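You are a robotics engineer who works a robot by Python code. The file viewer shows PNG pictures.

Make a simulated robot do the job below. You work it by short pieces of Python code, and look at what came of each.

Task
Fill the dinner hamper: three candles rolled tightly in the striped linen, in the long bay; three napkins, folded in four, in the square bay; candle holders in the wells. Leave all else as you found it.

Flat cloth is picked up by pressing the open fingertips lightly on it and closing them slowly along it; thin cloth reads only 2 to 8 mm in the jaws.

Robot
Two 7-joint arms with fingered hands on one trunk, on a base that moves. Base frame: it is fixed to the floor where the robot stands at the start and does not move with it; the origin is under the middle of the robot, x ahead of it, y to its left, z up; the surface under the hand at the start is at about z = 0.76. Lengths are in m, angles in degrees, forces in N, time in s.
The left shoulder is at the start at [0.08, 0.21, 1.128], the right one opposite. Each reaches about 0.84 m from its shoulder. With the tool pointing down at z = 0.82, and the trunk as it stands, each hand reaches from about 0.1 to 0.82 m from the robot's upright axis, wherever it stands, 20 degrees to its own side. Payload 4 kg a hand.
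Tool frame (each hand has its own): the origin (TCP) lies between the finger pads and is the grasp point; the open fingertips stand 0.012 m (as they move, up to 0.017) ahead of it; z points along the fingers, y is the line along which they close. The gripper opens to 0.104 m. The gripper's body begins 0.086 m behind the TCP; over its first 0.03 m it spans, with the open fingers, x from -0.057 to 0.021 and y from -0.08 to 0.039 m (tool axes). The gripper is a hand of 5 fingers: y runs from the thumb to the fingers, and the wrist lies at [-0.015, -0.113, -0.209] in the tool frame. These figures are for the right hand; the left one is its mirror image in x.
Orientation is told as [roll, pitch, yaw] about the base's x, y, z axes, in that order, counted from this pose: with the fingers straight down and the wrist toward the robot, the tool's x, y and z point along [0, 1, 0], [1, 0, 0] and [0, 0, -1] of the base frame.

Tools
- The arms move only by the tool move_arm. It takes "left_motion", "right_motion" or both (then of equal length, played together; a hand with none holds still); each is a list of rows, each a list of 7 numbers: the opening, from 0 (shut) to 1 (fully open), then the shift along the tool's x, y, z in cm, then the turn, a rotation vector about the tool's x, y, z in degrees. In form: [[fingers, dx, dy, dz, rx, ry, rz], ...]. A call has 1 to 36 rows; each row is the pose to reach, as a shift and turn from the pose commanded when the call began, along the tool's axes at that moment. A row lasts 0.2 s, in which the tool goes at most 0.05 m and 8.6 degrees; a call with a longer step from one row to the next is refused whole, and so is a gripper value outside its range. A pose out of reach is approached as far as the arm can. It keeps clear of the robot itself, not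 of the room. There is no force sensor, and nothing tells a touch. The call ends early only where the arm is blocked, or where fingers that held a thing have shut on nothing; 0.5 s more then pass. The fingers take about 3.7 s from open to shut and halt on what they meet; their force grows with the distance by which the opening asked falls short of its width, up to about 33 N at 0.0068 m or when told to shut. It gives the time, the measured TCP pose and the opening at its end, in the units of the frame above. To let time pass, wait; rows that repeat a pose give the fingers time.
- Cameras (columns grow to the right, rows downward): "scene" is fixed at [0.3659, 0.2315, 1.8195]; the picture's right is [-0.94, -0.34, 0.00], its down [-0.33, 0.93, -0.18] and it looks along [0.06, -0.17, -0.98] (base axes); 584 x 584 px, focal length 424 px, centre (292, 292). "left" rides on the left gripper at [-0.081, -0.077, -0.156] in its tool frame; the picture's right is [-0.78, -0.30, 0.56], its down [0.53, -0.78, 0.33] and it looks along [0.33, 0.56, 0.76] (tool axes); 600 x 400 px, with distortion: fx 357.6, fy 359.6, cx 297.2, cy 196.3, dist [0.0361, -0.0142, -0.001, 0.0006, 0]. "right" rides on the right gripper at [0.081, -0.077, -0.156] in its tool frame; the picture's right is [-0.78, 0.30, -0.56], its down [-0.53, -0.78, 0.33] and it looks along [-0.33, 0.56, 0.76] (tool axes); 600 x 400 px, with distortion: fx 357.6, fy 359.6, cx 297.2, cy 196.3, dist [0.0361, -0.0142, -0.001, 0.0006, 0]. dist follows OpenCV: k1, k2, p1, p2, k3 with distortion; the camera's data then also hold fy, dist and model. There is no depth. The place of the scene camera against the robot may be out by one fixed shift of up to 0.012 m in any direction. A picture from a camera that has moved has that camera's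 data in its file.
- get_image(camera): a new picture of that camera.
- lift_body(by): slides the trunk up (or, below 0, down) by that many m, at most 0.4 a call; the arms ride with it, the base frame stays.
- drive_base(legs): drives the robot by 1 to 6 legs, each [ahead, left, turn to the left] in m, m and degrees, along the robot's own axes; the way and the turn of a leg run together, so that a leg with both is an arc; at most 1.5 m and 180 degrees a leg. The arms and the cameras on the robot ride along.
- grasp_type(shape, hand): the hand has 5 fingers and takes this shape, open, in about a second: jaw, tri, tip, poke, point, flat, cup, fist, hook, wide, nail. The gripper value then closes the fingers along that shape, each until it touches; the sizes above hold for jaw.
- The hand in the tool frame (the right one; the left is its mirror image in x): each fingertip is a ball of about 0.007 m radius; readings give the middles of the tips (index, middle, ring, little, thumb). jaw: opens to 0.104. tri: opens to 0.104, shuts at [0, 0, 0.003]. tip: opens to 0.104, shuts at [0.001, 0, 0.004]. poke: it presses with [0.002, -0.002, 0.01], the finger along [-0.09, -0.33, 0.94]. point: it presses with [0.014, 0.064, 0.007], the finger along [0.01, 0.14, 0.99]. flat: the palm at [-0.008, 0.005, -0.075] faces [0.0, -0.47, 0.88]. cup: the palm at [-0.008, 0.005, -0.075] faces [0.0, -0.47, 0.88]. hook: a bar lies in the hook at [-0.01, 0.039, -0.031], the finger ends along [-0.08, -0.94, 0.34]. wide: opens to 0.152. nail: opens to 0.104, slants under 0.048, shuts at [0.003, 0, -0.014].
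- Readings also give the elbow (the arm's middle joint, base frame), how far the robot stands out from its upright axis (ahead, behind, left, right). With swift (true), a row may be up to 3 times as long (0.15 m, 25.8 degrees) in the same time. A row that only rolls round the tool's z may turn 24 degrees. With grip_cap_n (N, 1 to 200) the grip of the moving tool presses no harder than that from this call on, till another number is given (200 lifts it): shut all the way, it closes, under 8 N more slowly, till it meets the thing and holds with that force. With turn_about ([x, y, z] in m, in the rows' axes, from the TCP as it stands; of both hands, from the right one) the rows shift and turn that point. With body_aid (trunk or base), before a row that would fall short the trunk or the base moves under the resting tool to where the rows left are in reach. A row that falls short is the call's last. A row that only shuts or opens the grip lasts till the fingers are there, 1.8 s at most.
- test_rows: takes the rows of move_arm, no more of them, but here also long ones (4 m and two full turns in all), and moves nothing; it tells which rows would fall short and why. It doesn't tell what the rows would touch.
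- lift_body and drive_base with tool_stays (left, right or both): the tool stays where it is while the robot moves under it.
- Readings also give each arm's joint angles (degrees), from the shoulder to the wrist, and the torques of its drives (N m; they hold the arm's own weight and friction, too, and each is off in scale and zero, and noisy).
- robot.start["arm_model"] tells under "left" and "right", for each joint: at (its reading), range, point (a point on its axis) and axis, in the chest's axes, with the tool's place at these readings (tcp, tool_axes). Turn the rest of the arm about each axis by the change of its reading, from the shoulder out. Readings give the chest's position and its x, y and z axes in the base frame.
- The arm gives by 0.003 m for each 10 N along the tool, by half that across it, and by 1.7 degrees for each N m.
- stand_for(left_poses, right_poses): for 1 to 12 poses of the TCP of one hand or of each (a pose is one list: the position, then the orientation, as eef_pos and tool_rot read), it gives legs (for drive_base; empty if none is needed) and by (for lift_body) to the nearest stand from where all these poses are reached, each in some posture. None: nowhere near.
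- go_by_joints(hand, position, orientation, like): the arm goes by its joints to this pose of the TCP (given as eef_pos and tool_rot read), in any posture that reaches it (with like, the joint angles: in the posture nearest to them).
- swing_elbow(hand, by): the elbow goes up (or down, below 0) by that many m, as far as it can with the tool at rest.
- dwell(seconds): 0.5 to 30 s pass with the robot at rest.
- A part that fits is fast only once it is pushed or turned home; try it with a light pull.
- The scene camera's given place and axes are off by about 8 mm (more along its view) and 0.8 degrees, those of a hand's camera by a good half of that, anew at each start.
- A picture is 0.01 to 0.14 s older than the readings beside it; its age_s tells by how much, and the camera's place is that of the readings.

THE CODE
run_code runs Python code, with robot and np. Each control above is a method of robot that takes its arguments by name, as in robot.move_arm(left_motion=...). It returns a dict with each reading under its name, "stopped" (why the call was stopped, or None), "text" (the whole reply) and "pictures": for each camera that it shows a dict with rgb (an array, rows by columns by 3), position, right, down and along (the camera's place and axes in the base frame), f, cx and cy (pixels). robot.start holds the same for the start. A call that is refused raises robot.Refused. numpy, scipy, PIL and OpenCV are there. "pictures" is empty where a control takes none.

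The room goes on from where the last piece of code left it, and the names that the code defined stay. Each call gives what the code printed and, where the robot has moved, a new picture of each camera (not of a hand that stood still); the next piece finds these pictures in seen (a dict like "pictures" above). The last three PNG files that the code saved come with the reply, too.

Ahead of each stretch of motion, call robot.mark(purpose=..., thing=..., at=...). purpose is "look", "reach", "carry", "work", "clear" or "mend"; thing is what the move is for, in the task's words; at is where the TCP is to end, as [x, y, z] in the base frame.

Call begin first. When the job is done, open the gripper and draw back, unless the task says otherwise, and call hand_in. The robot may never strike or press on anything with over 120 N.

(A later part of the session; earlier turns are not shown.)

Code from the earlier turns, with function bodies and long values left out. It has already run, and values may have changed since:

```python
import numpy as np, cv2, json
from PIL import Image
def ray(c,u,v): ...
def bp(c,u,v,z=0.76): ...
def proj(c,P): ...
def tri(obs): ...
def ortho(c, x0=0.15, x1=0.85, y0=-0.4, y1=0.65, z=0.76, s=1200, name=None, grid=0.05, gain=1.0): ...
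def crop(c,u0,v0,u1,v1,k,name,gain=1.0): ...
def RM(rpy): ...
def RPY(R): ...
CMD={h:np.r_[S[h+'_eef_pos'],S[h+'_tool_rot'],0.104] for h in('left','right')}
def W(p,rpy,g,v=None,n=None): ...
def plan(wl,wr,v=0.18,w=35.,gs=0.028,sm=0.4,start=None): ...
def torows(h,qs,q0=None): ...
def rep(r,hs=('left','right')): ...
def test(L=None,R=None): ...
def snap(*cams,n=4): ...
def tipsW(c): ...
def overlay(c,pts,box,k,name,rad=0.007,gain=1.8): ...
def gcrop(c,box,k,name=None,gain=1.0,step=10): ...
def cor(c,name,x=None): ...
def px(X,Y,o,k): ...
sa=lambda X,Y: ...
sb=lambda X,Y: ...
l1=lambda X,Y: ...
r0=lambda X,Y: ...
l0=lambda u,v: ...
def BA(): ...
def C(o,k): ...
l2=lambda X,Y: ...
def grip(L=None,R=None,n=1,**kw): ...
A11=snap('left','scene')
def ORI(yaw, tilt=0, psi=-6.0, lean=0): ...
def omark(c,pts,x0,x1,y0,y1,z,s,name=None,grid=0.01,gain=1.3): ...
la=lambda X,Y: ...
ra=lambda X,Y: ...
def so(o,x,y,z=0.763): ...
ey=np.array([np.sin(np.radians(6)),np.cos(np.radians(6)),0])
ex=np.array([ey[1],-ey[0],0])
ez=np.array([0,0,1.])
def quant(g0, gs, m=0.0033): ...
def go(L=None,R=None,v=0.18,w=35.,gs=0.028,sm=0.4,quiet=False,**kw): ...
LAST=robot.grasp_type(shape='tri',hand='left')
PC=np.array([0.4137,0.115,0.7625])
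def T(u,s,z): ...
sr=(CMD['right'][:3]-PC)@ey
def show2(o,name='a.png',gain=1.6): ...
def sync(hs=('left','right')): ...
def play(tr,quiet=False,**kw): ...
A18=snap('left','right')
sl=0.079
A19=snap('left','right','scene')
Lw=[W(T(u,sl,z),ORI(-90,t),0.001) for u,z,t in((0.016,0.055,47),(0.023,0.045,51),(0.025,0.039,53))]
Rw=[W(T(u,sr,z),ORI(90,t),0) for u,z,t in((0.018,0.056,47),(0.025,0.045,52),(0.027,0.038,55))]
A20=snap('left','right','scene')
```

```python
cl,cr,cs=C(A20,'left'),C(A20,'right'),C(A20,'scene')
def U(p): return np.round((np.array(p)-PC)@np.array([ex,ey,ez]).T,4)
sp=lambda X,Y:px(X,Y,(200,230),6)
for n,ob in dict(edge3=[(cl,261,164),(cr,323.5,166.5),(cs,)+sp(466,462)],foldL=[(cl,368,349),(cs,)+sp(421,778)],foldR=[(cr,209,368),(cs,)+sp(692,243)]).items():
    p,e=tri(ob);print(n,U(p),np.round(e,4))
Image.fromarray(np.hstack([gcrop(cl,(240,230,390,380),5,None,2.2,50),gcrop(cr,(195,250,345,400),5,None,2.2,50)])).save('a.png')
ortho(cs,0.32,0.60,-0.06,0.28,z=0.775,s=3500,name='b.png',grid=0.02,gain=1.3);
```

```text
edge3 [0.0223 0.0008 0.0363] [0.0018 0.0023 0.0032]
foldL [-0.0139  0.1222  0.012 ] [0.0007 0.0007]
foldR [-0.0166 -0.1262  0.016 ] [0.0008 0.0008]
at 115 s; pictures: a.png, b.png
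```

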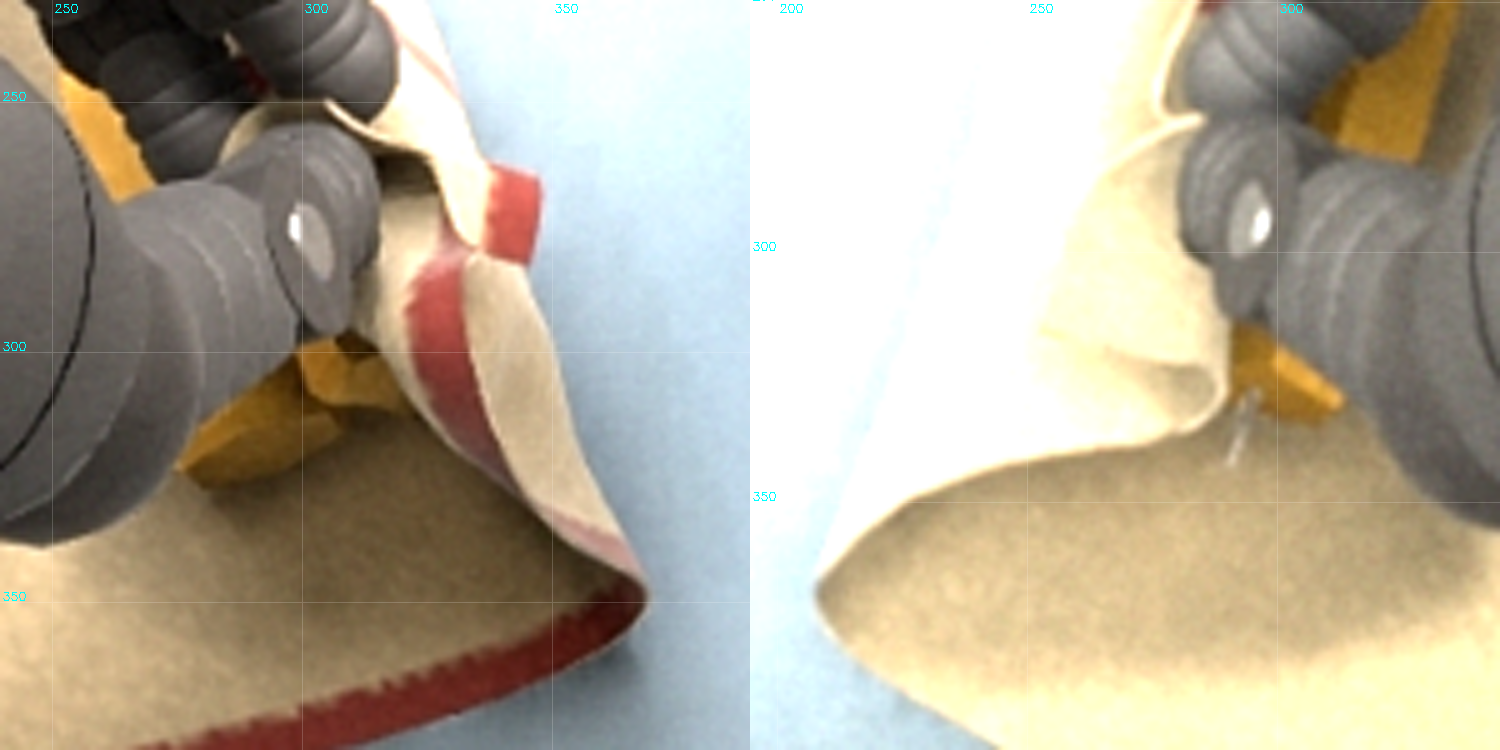

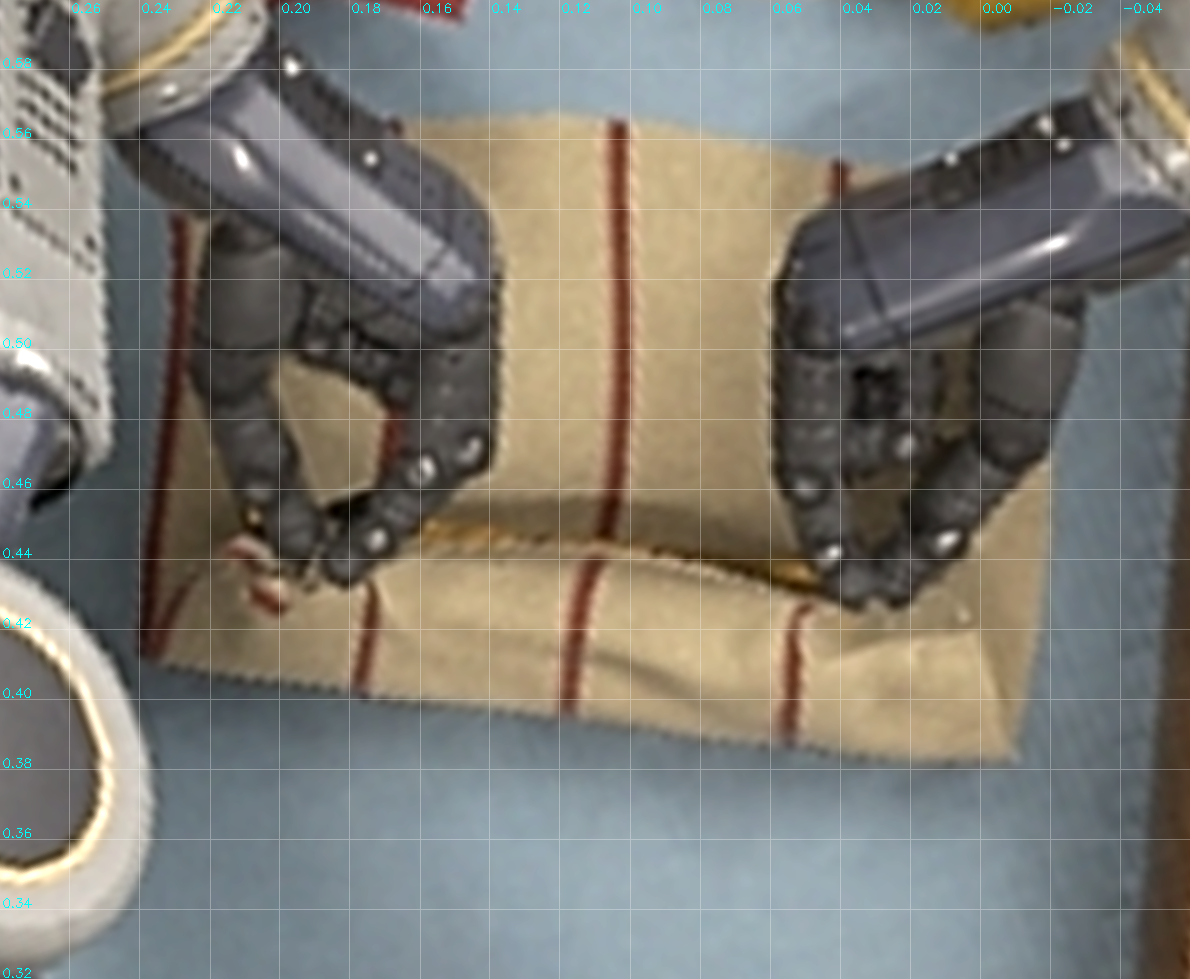

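```python
robot.mark(purpose='clear',thing='striped linen',at=list(T(0.05,sl,0.075)))
go([W(T(0.026,sl+0.003,0.042),ORI(-90,50),0.02,n=4),W(T(0.04,sl+0.003,0.055),ORI(-90,40),0.026),W(T(0.05,sl,0.075),ORI(-90,25),0.03)],
   [W(T(0.027,sr-0.003,0.039),ORI(90,54),0.02,n=4),W(T(0.042,sr-0.003,0.052),ORI(90,42),0.026),W(T(0.05,sr,0.075),ORI(90,25),0.03)],v=0.06,w=25,sm=0.2)
A21=snap('left','right','scene');show2(A21)
gcrop(A21['scene'],(200,230,360,400),6,'b.png',1.3,500);
```

```text
left pos [0.4681 0.1885 0.8399] rot [-24.2, 0.1, -96.0] gap 0.027 err mm [-3.6  0.2  2.4] 
   J [36.2, 85.9, -106.9, 55.5, 137.4, -88.3, -75.6] T [-0.79, 11.93, 5.33, 1.18, 0.87, -0.42, -0.18]
right pos [0.4546 0.0352 0.8383] rot [24.8, 0.0, 83.9] gap 0.0294 err mm [-0.9  0.4  0.8] 
   J [15.4, 62.1, -67.3, 64.1, 96.4, -81.9, -35.2] T [-0.5, 10.49, 4.87, 2.54, 0.63, 0.19, -0.03]
t 117.2 stopped None
at 117 s; pictures: scene, right, left, a.png, b.png
```

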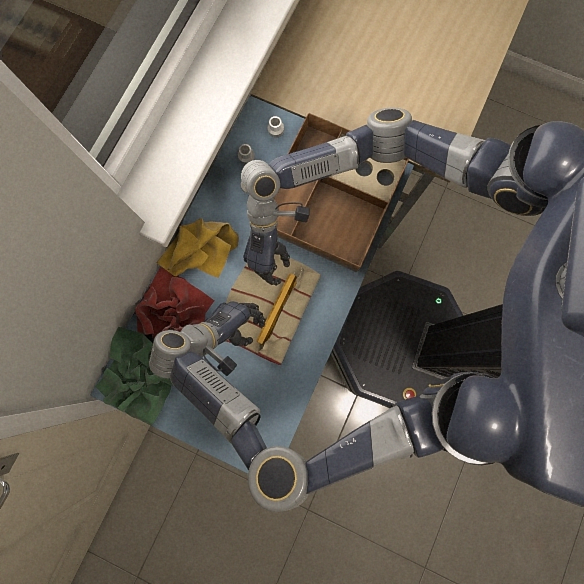

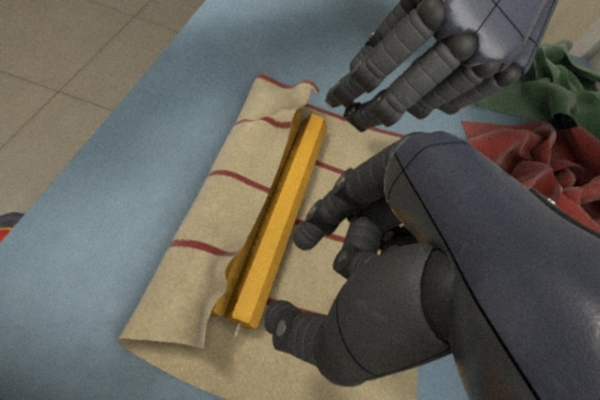

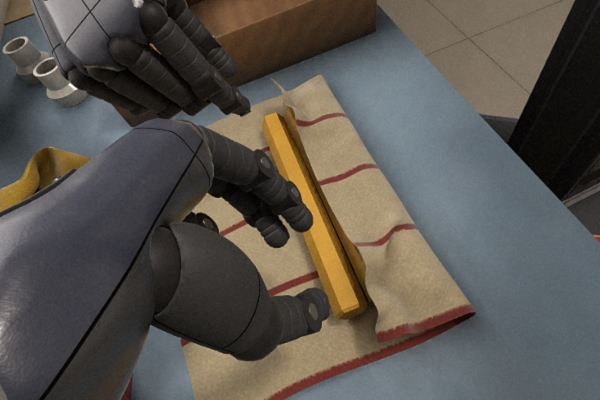

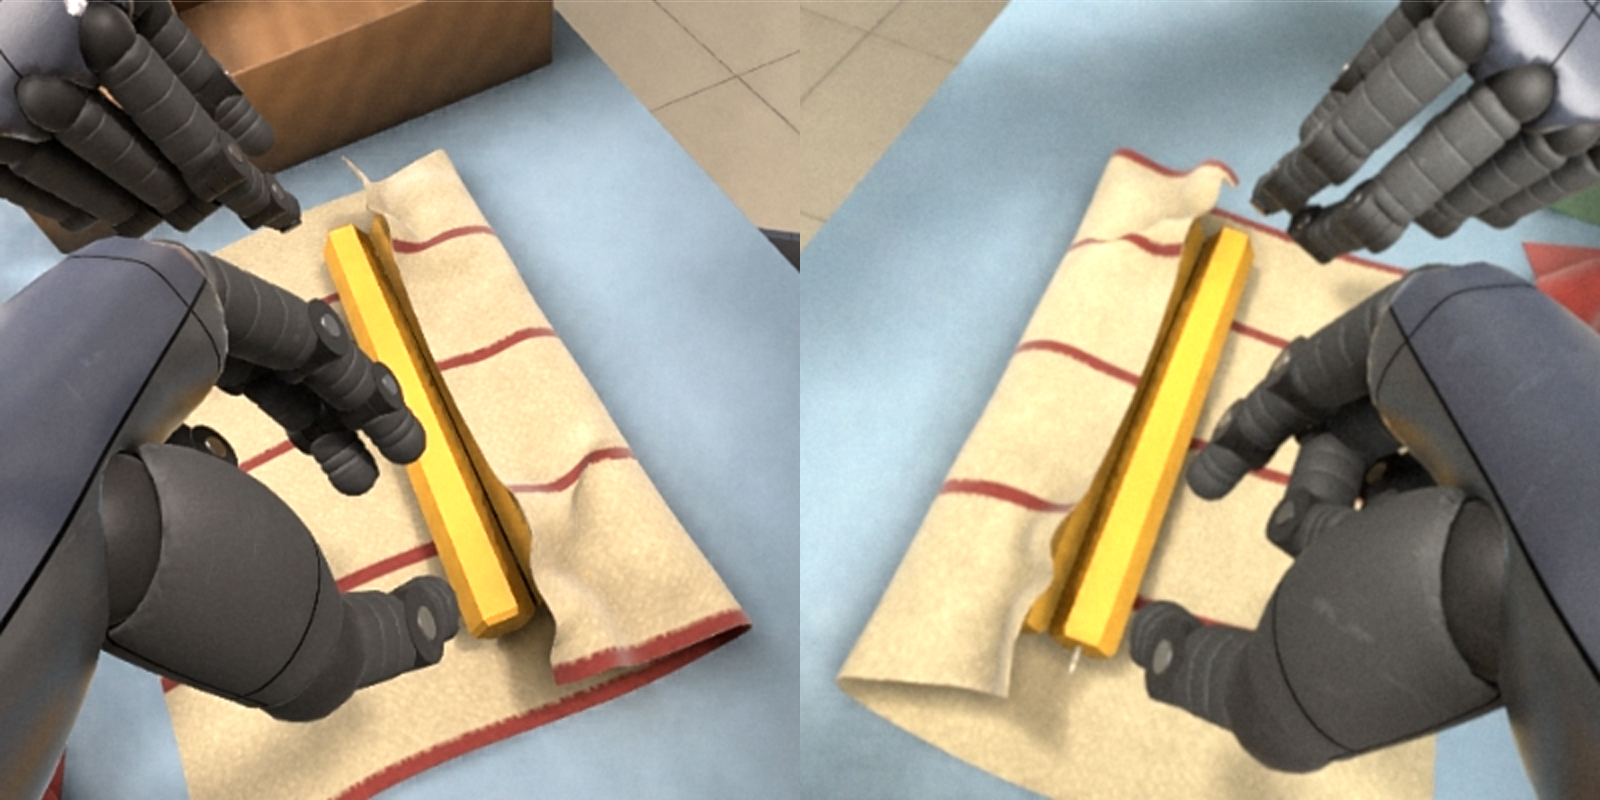

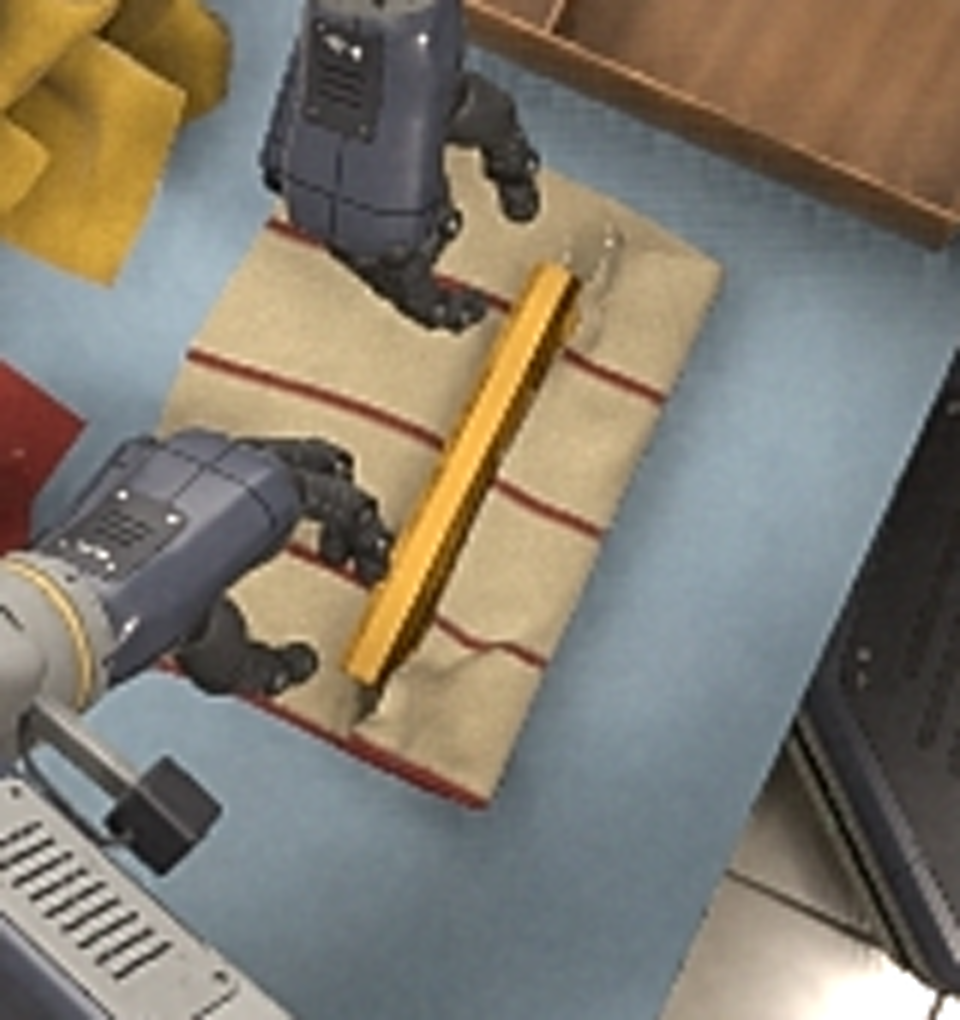

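```python
cl,cr,cs=C(A21,'left'),C(A21,'right'),C(A21,'scene')
L2=lambda X,Y:(cl,)+px(X,Y,(100,0),2)
R2=lambda X,Y:(cr,)+px(X-800,Y,(100,0),2)
S6=lambda X,Y:(cs,)+px(X,Y,(200,230),6)
for n,ob in dict(Bbutt=[L2(500,614),R2(1237,231)],Bwickend=[L2(343,229),R2(1083,638)],edge3=[L2(441,367),R2(1138,381)],edge2=[L2(515,489),R2(1182,248)],edge4=[L2(394,245),R2(1070,505)],cornL=[L2(555,684),R2(1238,183)],cornR=[L2(344,157),R2(1008,697)],
   foldL=[L2(751,627),S6(487,805)],foldR=[R2(839,680),S6(722,270)],fold3=[L2(553,333),S6(604,530)]).items():
    p,e=tri(ob);print(n,p,U(p),np.round(e,4))
ortho(cs,0.32,0.60,-0.06,0.28,z=0.77,s=3500,name='b.png',grid=0.02,gain=1.3);
Image.fromarray(np.vstack([ortho(c,0.36,0.48,-0.04,0.26,z=0.783,s=4000,grid=0.01,gain=1.5) for c in(cl,cr)])).save('a.png')
```

```text
Bbutt [0.45   0.2077 0.7831] [0.0264 0.096  0.0206] [0.0009 0.0009]
Bwickend [0.4316 0.0203 0.7799] [ 0.0277 -0.0923  0.0174] [0.0003 0.0003]
edge3 [0.4259 0.1151 0.7835] [0.0121 0.0014 0.021 ] [0.0003 0.0003]
edge2 [0.428  0.1776 0.7941] [0.0077 0.0638 0.0316] [0.0002 0.0002]
edge4 [0.4173 0.0557 0.793 ] [ 0.0097 -0.0586  0.0305] [0.0008 0.0008]
cornL [0.4454 0.2333 0.7877] [0.0191 0.121  0.0252] [0.0013 0.0013]
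cornR [ 0.4168 -0.0034  0.797 ] [ 0.0155 -0.1175  0.0345] [0.0003 0.0003]
foldL [0.3834 0.24   0.7676] [-0.0432  0.1211  0.0051] [0.0017 0.0017]
foldR [ 0.367  -0.0052  0.7712] [-0.0338 -0.1245  0.0087] [0.0011 0.0011]
fold3 [0.3775 0.1161 0.7712] [-0.0361 -0.0027  0.0087] [0.0002 0.0002]
at 117 s; pictures: b.png, a.png
```

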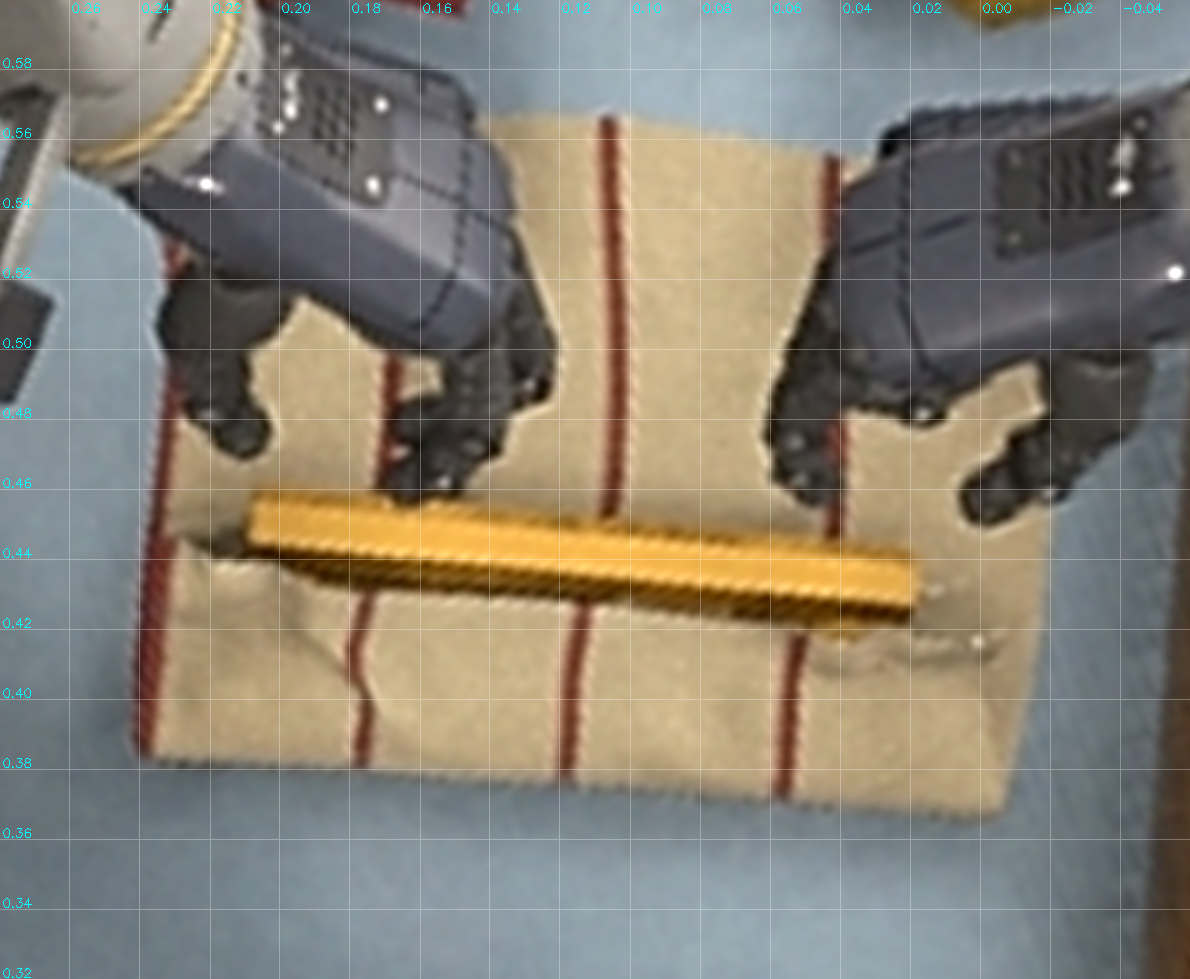

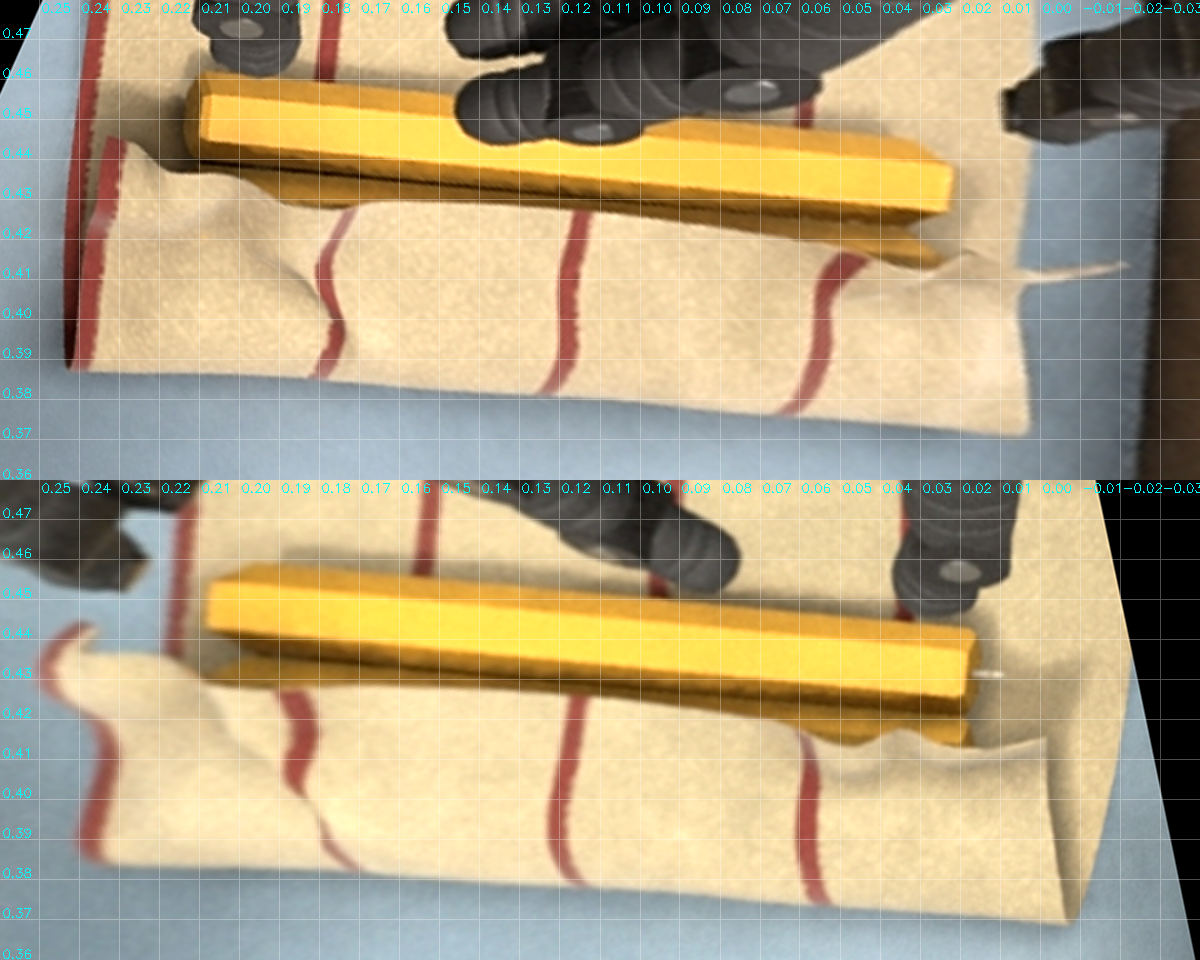

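```python
robot.mark(purpose='mend',thing='striped linen',at=list(T(-0.002,0.068,0.029)))
go([W(T(0.01,0.073,0.06),ORI(-90,5),0.028),W(T(-0.0015,0.072,0.045),ORI(-90,0),0.028,v=0.06),W(T(-0.0015,0.072,0.0285),ORI(-90,0),0.028,v=0.03)],
   [W(T(0.01,-0.071,0.06),ORI(90,5),0.028),W(T(0.0005,-0.070,0.045),ORI(90,0),0.028,v=0.06),W(T(0.0005,-0.070,0.029),ORI(90,0),0.028,v=0.03)],v=0.1)
A22=snap('left','right');show2(A22,'b.png')
go([W(T(-0.0015,0.063,0.0275),ORI(-90,0),0.001,n=6)],[W(T(0.0005,-0.061,0.0275),ORI(90,0),0.001,n=6)],sm=0.0001,grip_cap_n=9)
for h in('left','right'): print(h,LAST[h+'_fingertips'])
A23=snap('left','right');show2(A23)
```

```text
left pos [0.4168 0.1866 0.7934] rot [1.1, 0.1, -95.9] gap 0.0263 err mm [-2.9 -0.2  2.4] 
   J [58.8, 85.1, -111.3, 92.0, 122.9, -54.9, -80.1] T [-0.49, 8.91, 4.98, 2.82, 0.61, 0.17, -0.1]
right pos [0.406  0.0458 0.793 ] rot [-0.2, -0.1, 84.1] gap 0.0283 err mm [-0.9  0.5  1.5] 
   J [27.4, 52.9, -82.6, 94.8, 67.6, -64.4, -24.5] T [-0.74, 7.04, 4.44, 2.62, 0.14, 0.52, -0.07]
t 119.5 stopped None
left pos [0.416  0.1775 0.7917] rot [1.0, 0.1, -95.9] gap 0.007 err mm [-2.8 -0.3  1.7] 
   J [57.7, 84.7, -111.4, 92.5, 122.1, -53.9, -78.6] T [-0.19, 9.67, 5.82, 3.28, 0.68, 0.18, -0.1]
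right pos [0.4072 0.0541 0.7914] rot [-0.1, 0.1, 84.1] gap 0.0104 err mm [-0.6 -0.2  1.4] 
   J [25.4, 53.1, -82.2, 93.6, 67.1, -64.0, -23.7] T [-0.48, 7.06, 4.36, 2.89, 0.13, 0.48, -0.04]
t 121.4 stopped None
left [[-0.0076, 0.0082, 0.0025], [0.0086, 0.0079, 0.0025], [0.0251, -0.0049, -0.0669], [0.0369, -0.0057, -0.0695], [-0.0011, -0.0019, -0.0005]]
right [[0.0014, 0.0072, 0.0031], [-0.0075, -0.0029, -0.0579], [-0.0259, -0.0051, -0.065], [-0.0359, -0.0052, -0.0696], [0.0014, -0.0083, 0.0008]]
at 122 s; pictures: scene, right, left, b.png, a.png
```

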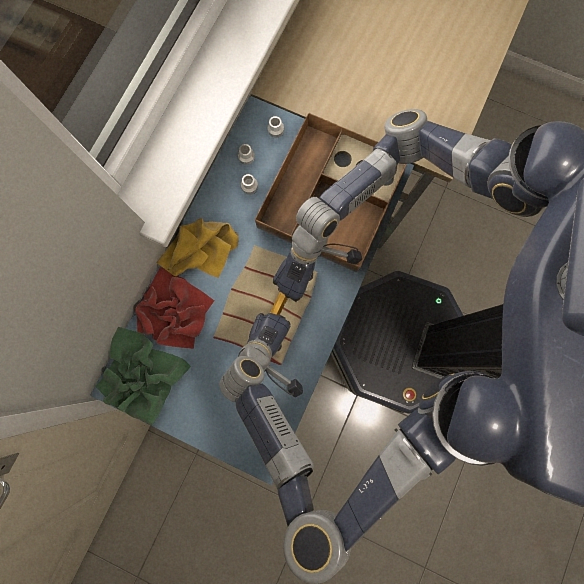

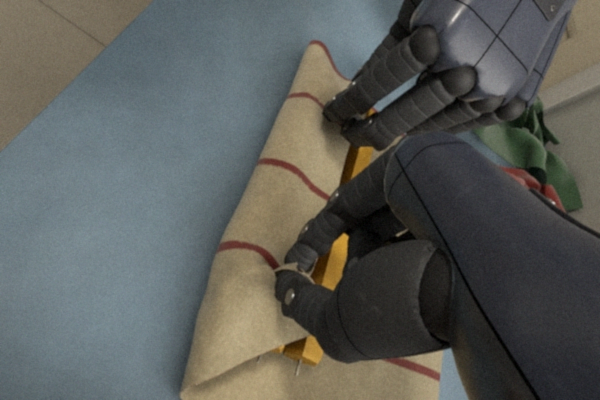

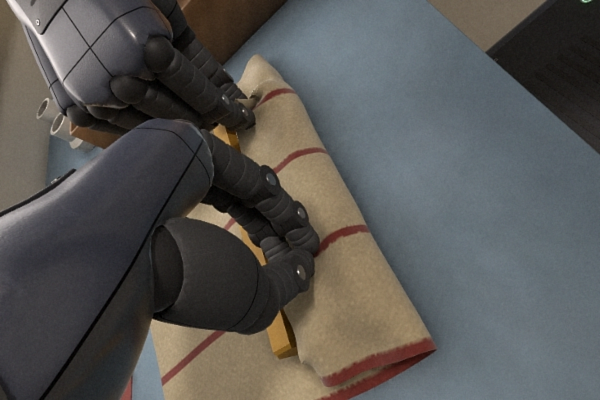

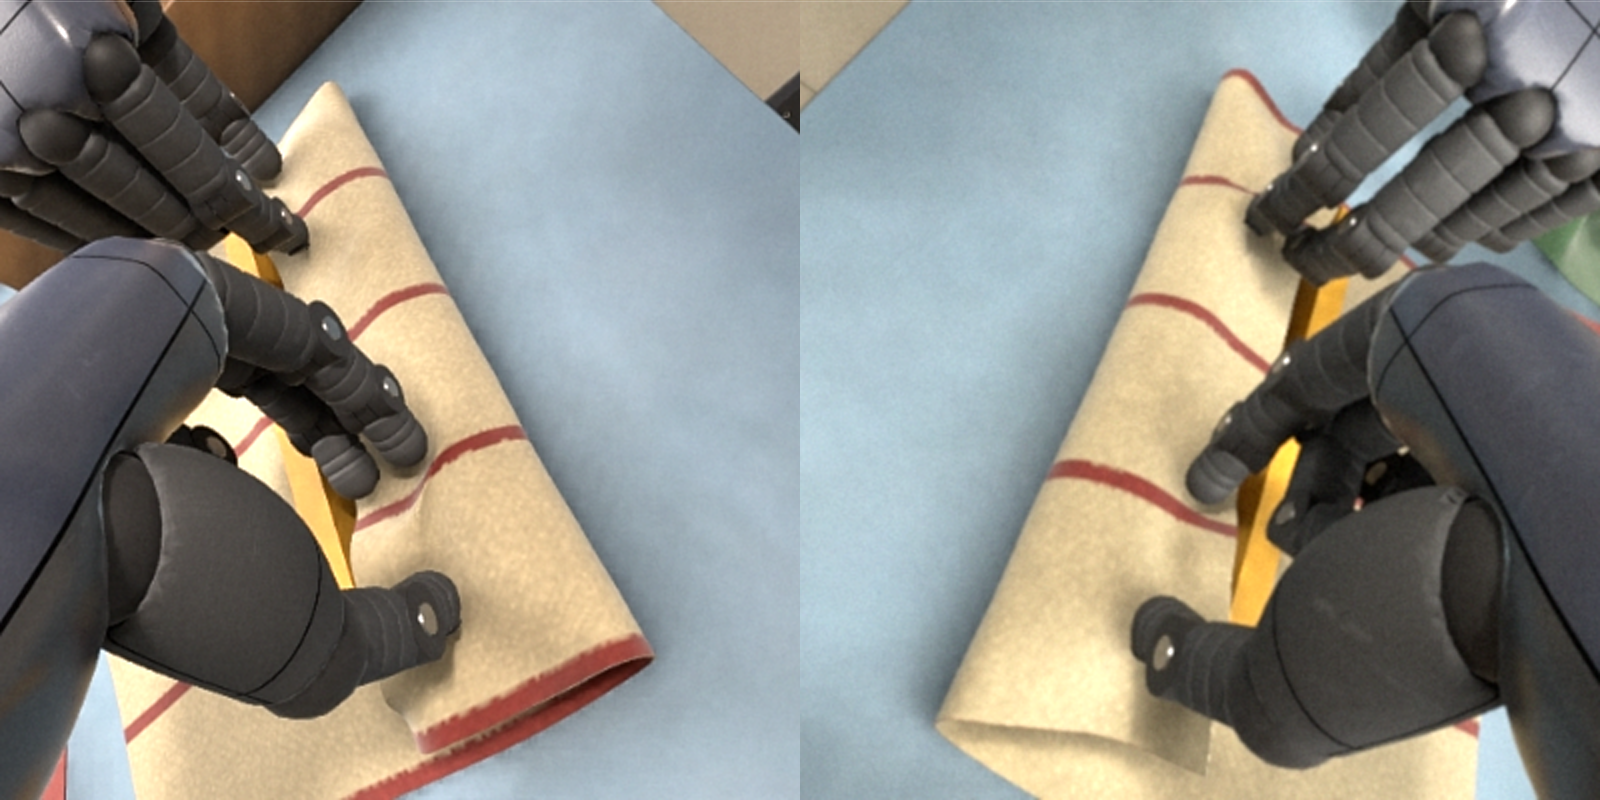

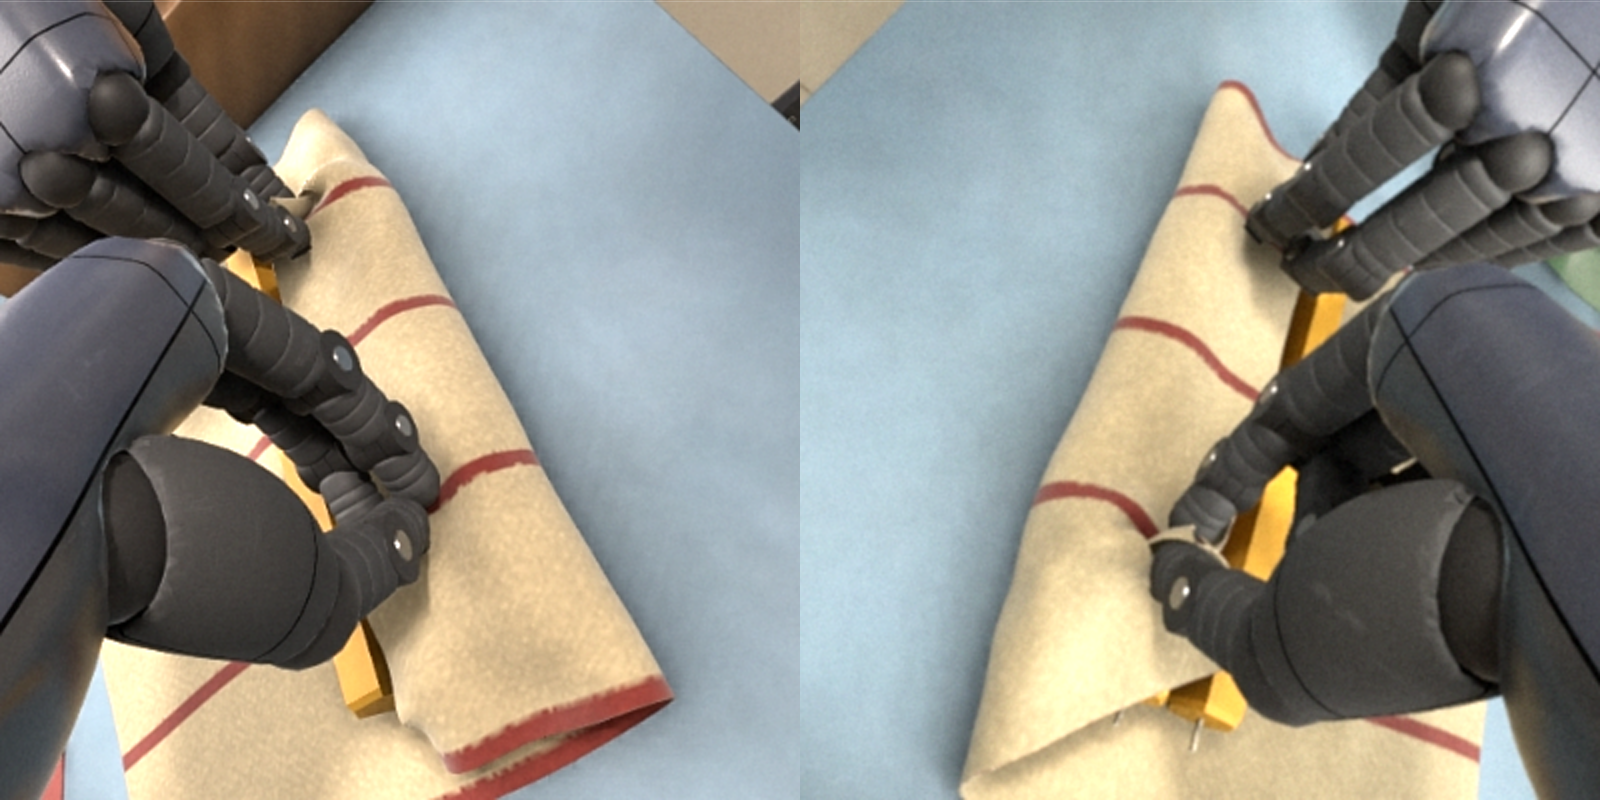

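```python
Image.fromarray(np.hstack([gcrop(A23['left'],(240,200,360,320),7,None,2.6,500),gcrop(A23['right'],(300,60,420,180),7,None,2.6,500)])).save('a.png')
Image.fromarray(np.vstack([ortho(C(o,'left'),0.37,0.47,0.12,0.26,z=0.787,s=6000,grid=0.01,gain=1.8) for o in(A22,A23)])).save('b.png')
```

```text
at 122 s; pictures: a.png, b.png
```

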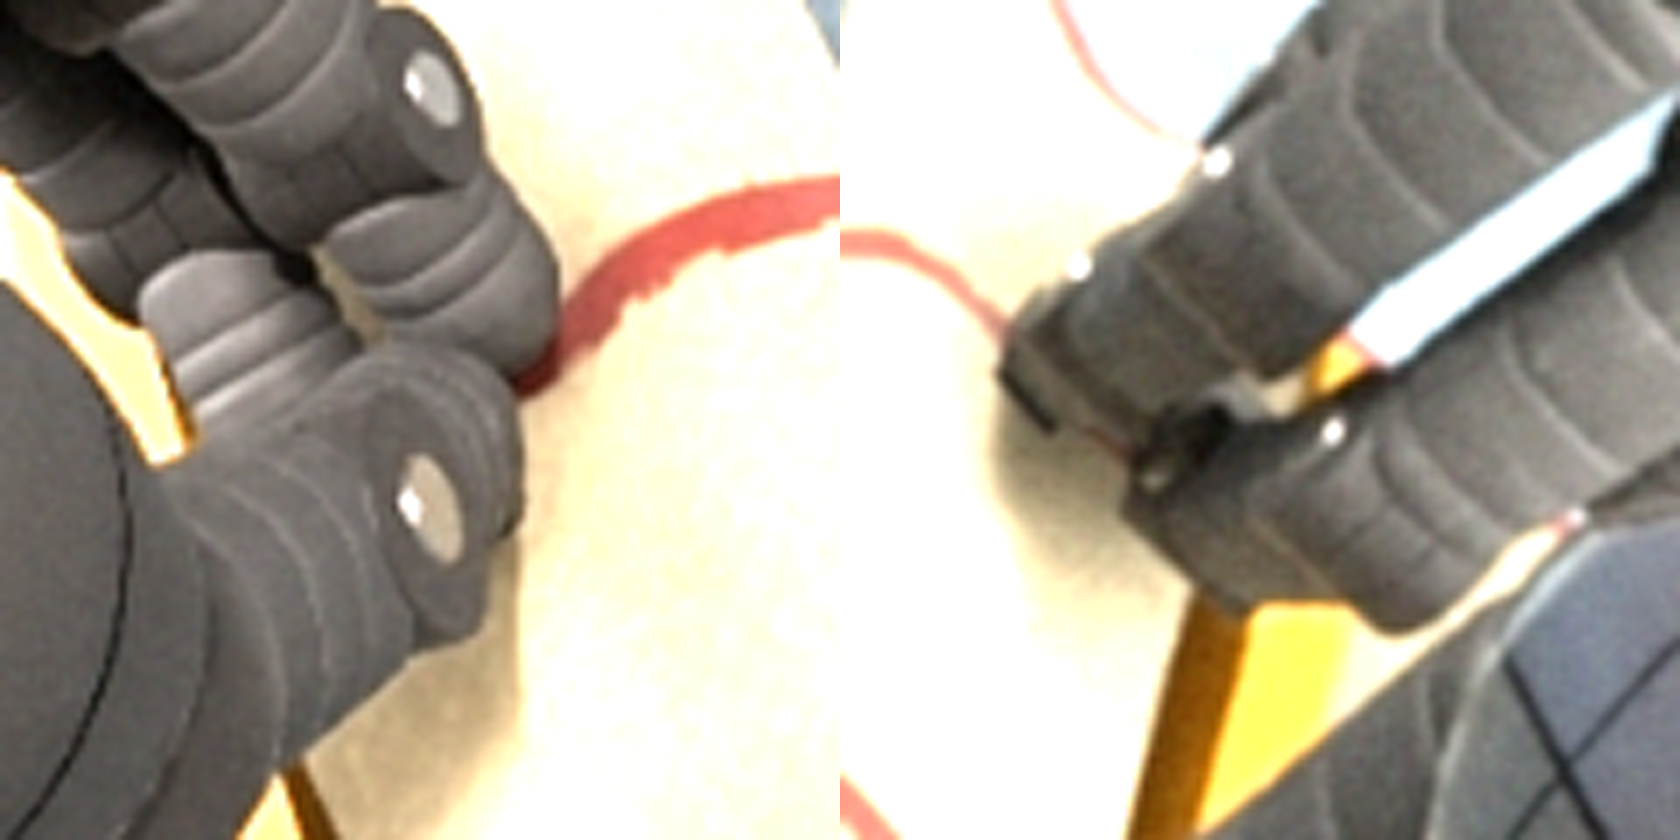

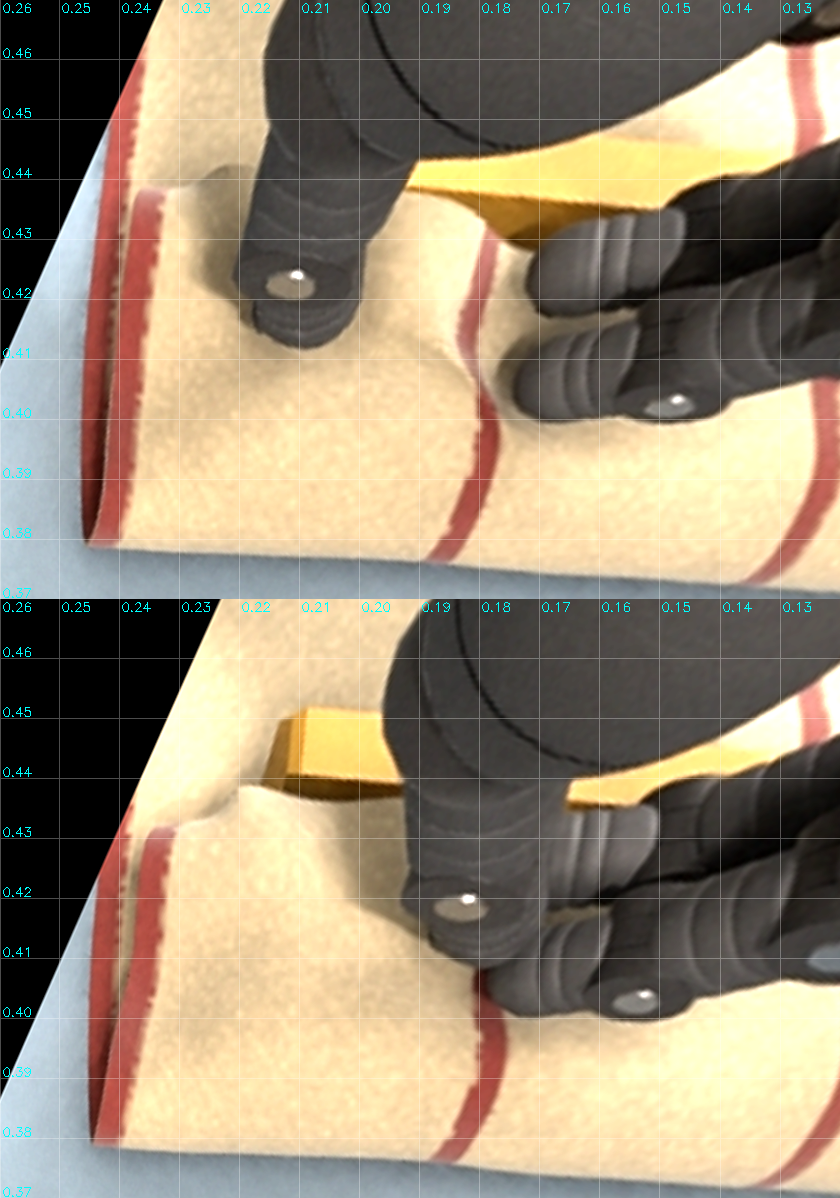

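```python
CMD['left'][:6]+=np.array([-0.0021,0,0.0005,1.0,0,0])
o=ORI(-90,0,lean=-4)
go([W(T(0.0,0.066,0.035),o,0.001,n=1),W(T(0.004,0.069,0.036),o,0.028,n=5),W(T(0.004,0.069,0.0275),o,0.028,v=0.03)],sm=0.2,grip_cap_n=200)
go([W(T(0.004,0.061,0.026),o,0.001,n=6)],sm=0.0001,grip_cap_n=9)
print(LAST['left_fingertips'])
A23=snap('left','right');show2(A23)
```

```text
left pos [0.4243 0.1833 0.7939] rot [-0.1, -3.8, -95.9] gap 0.0281 err mm [-0.6  0.1  3.9] 
   J [58.3, 82.5, -109.6, 87.6, 126.5, -58.3, -83.9] T [-1.04, 8.75, 4.08, 2.22, 0.16, 0.24, -0.1]
t 124.5 stopped None
left pos [0.4233 0.1746 0.791 ] rot [-0.1, -4.0, -95.9] gap 0.0099 err mm [-0.8 -0.6  2.5] 
   J [57.5, 82.0, -109.8, 88.1, 125.8, -57.3, -82.8] T [-0.97, 8.66, 4.77, 2.78, 0.52, 0.22, -0.1]
t 126.4 stopped None
[[-0.0081, 0.009, 0.0033], [0.0094, 0.0084, 0.0021], [0.0246, -0.0052, -0.0661], [0.037, -0.0044, -0.0702], [-0.001, -0.0042, 0.0]]
at 126 s; pictures: scene, right, left, a.png
```

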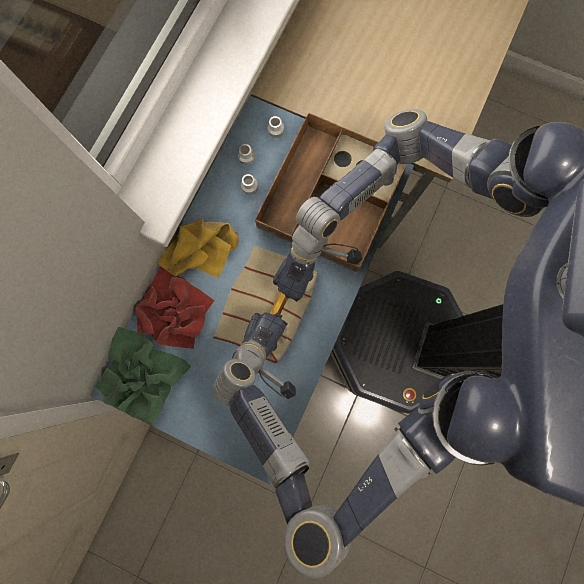

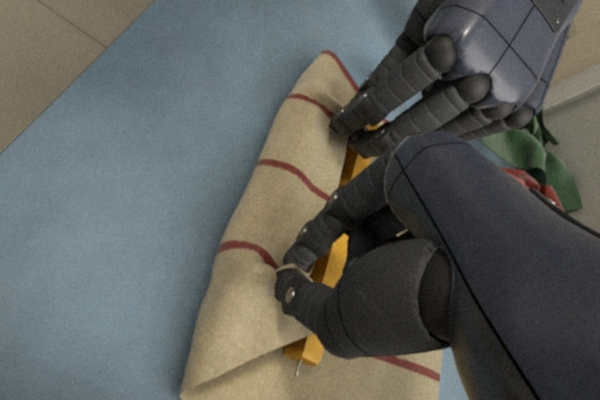

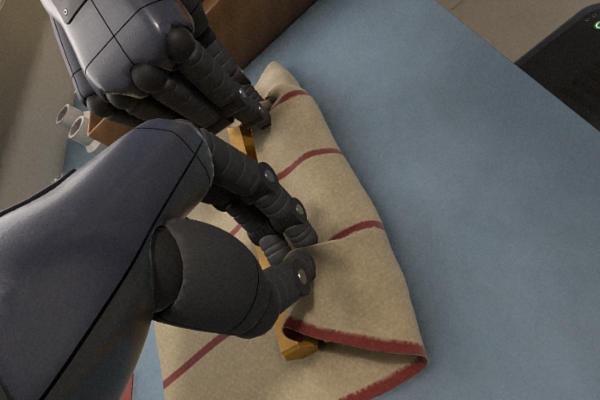

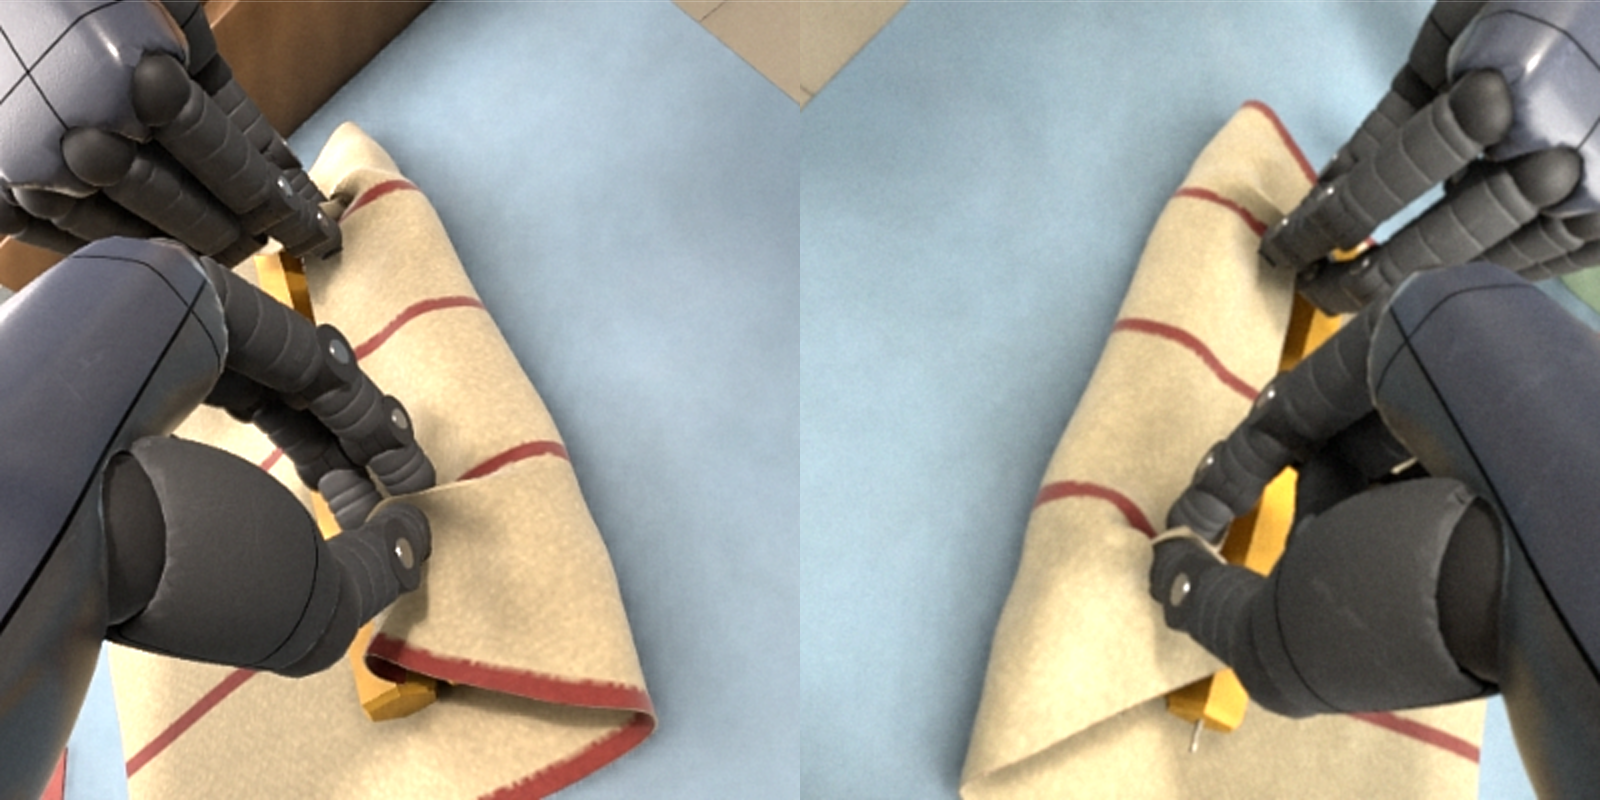

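```python
sl,sr=0.060,-0.061
robot.mark(purpose='work',thing='striped linen',at=list(T(0.04,sl,0.03)))
def both(path,dl=(0.002,0.003),g=0.001):
    return [W(T(u+dl[0],sl,z+dl[1]),ORI(-90,t,lean=-4),g) for u,z,t in path],[W(T(u,sr,z),ORI(90,t),g) for u,z,t in path]
go(*both([(-0.008,0.042,-8),(-0.040,0.064,-28),(-0.034,0.074,-30),(-0.017,0.081,-28)]),v=0.04,w=25)
A24=snap('left','right','scene');show2(A24)
```

```text
left pos [0.4045 0.1753 0.8474] rot [28.0, -3.2, -97.6] gap 0.0065 err mm [-0.6 -0.9  0.9] 
   J [78.8, 84.1, -108.9, 115.0, 112.0, -36.9, -89.1] T [0.11, 7.02, 5.24, 3.34, 0.5, 0.55, -0.07]
right pos [0.39   0.0561 0.8439] rot [-28.3, 0.0, 83.9] gap 0.0052 err mm [-0.4 -0.   0.4] 
   J [26.7, 53.2, -91.1, 116.7, 30.1, -67.1, -5.9] T [-0.4, 6.08, 4.75, 3.16, -0.47, 0.79, -0.04]
t 129.6 stopped None
at 130 s; pictures: scene, right, left, a.png
```

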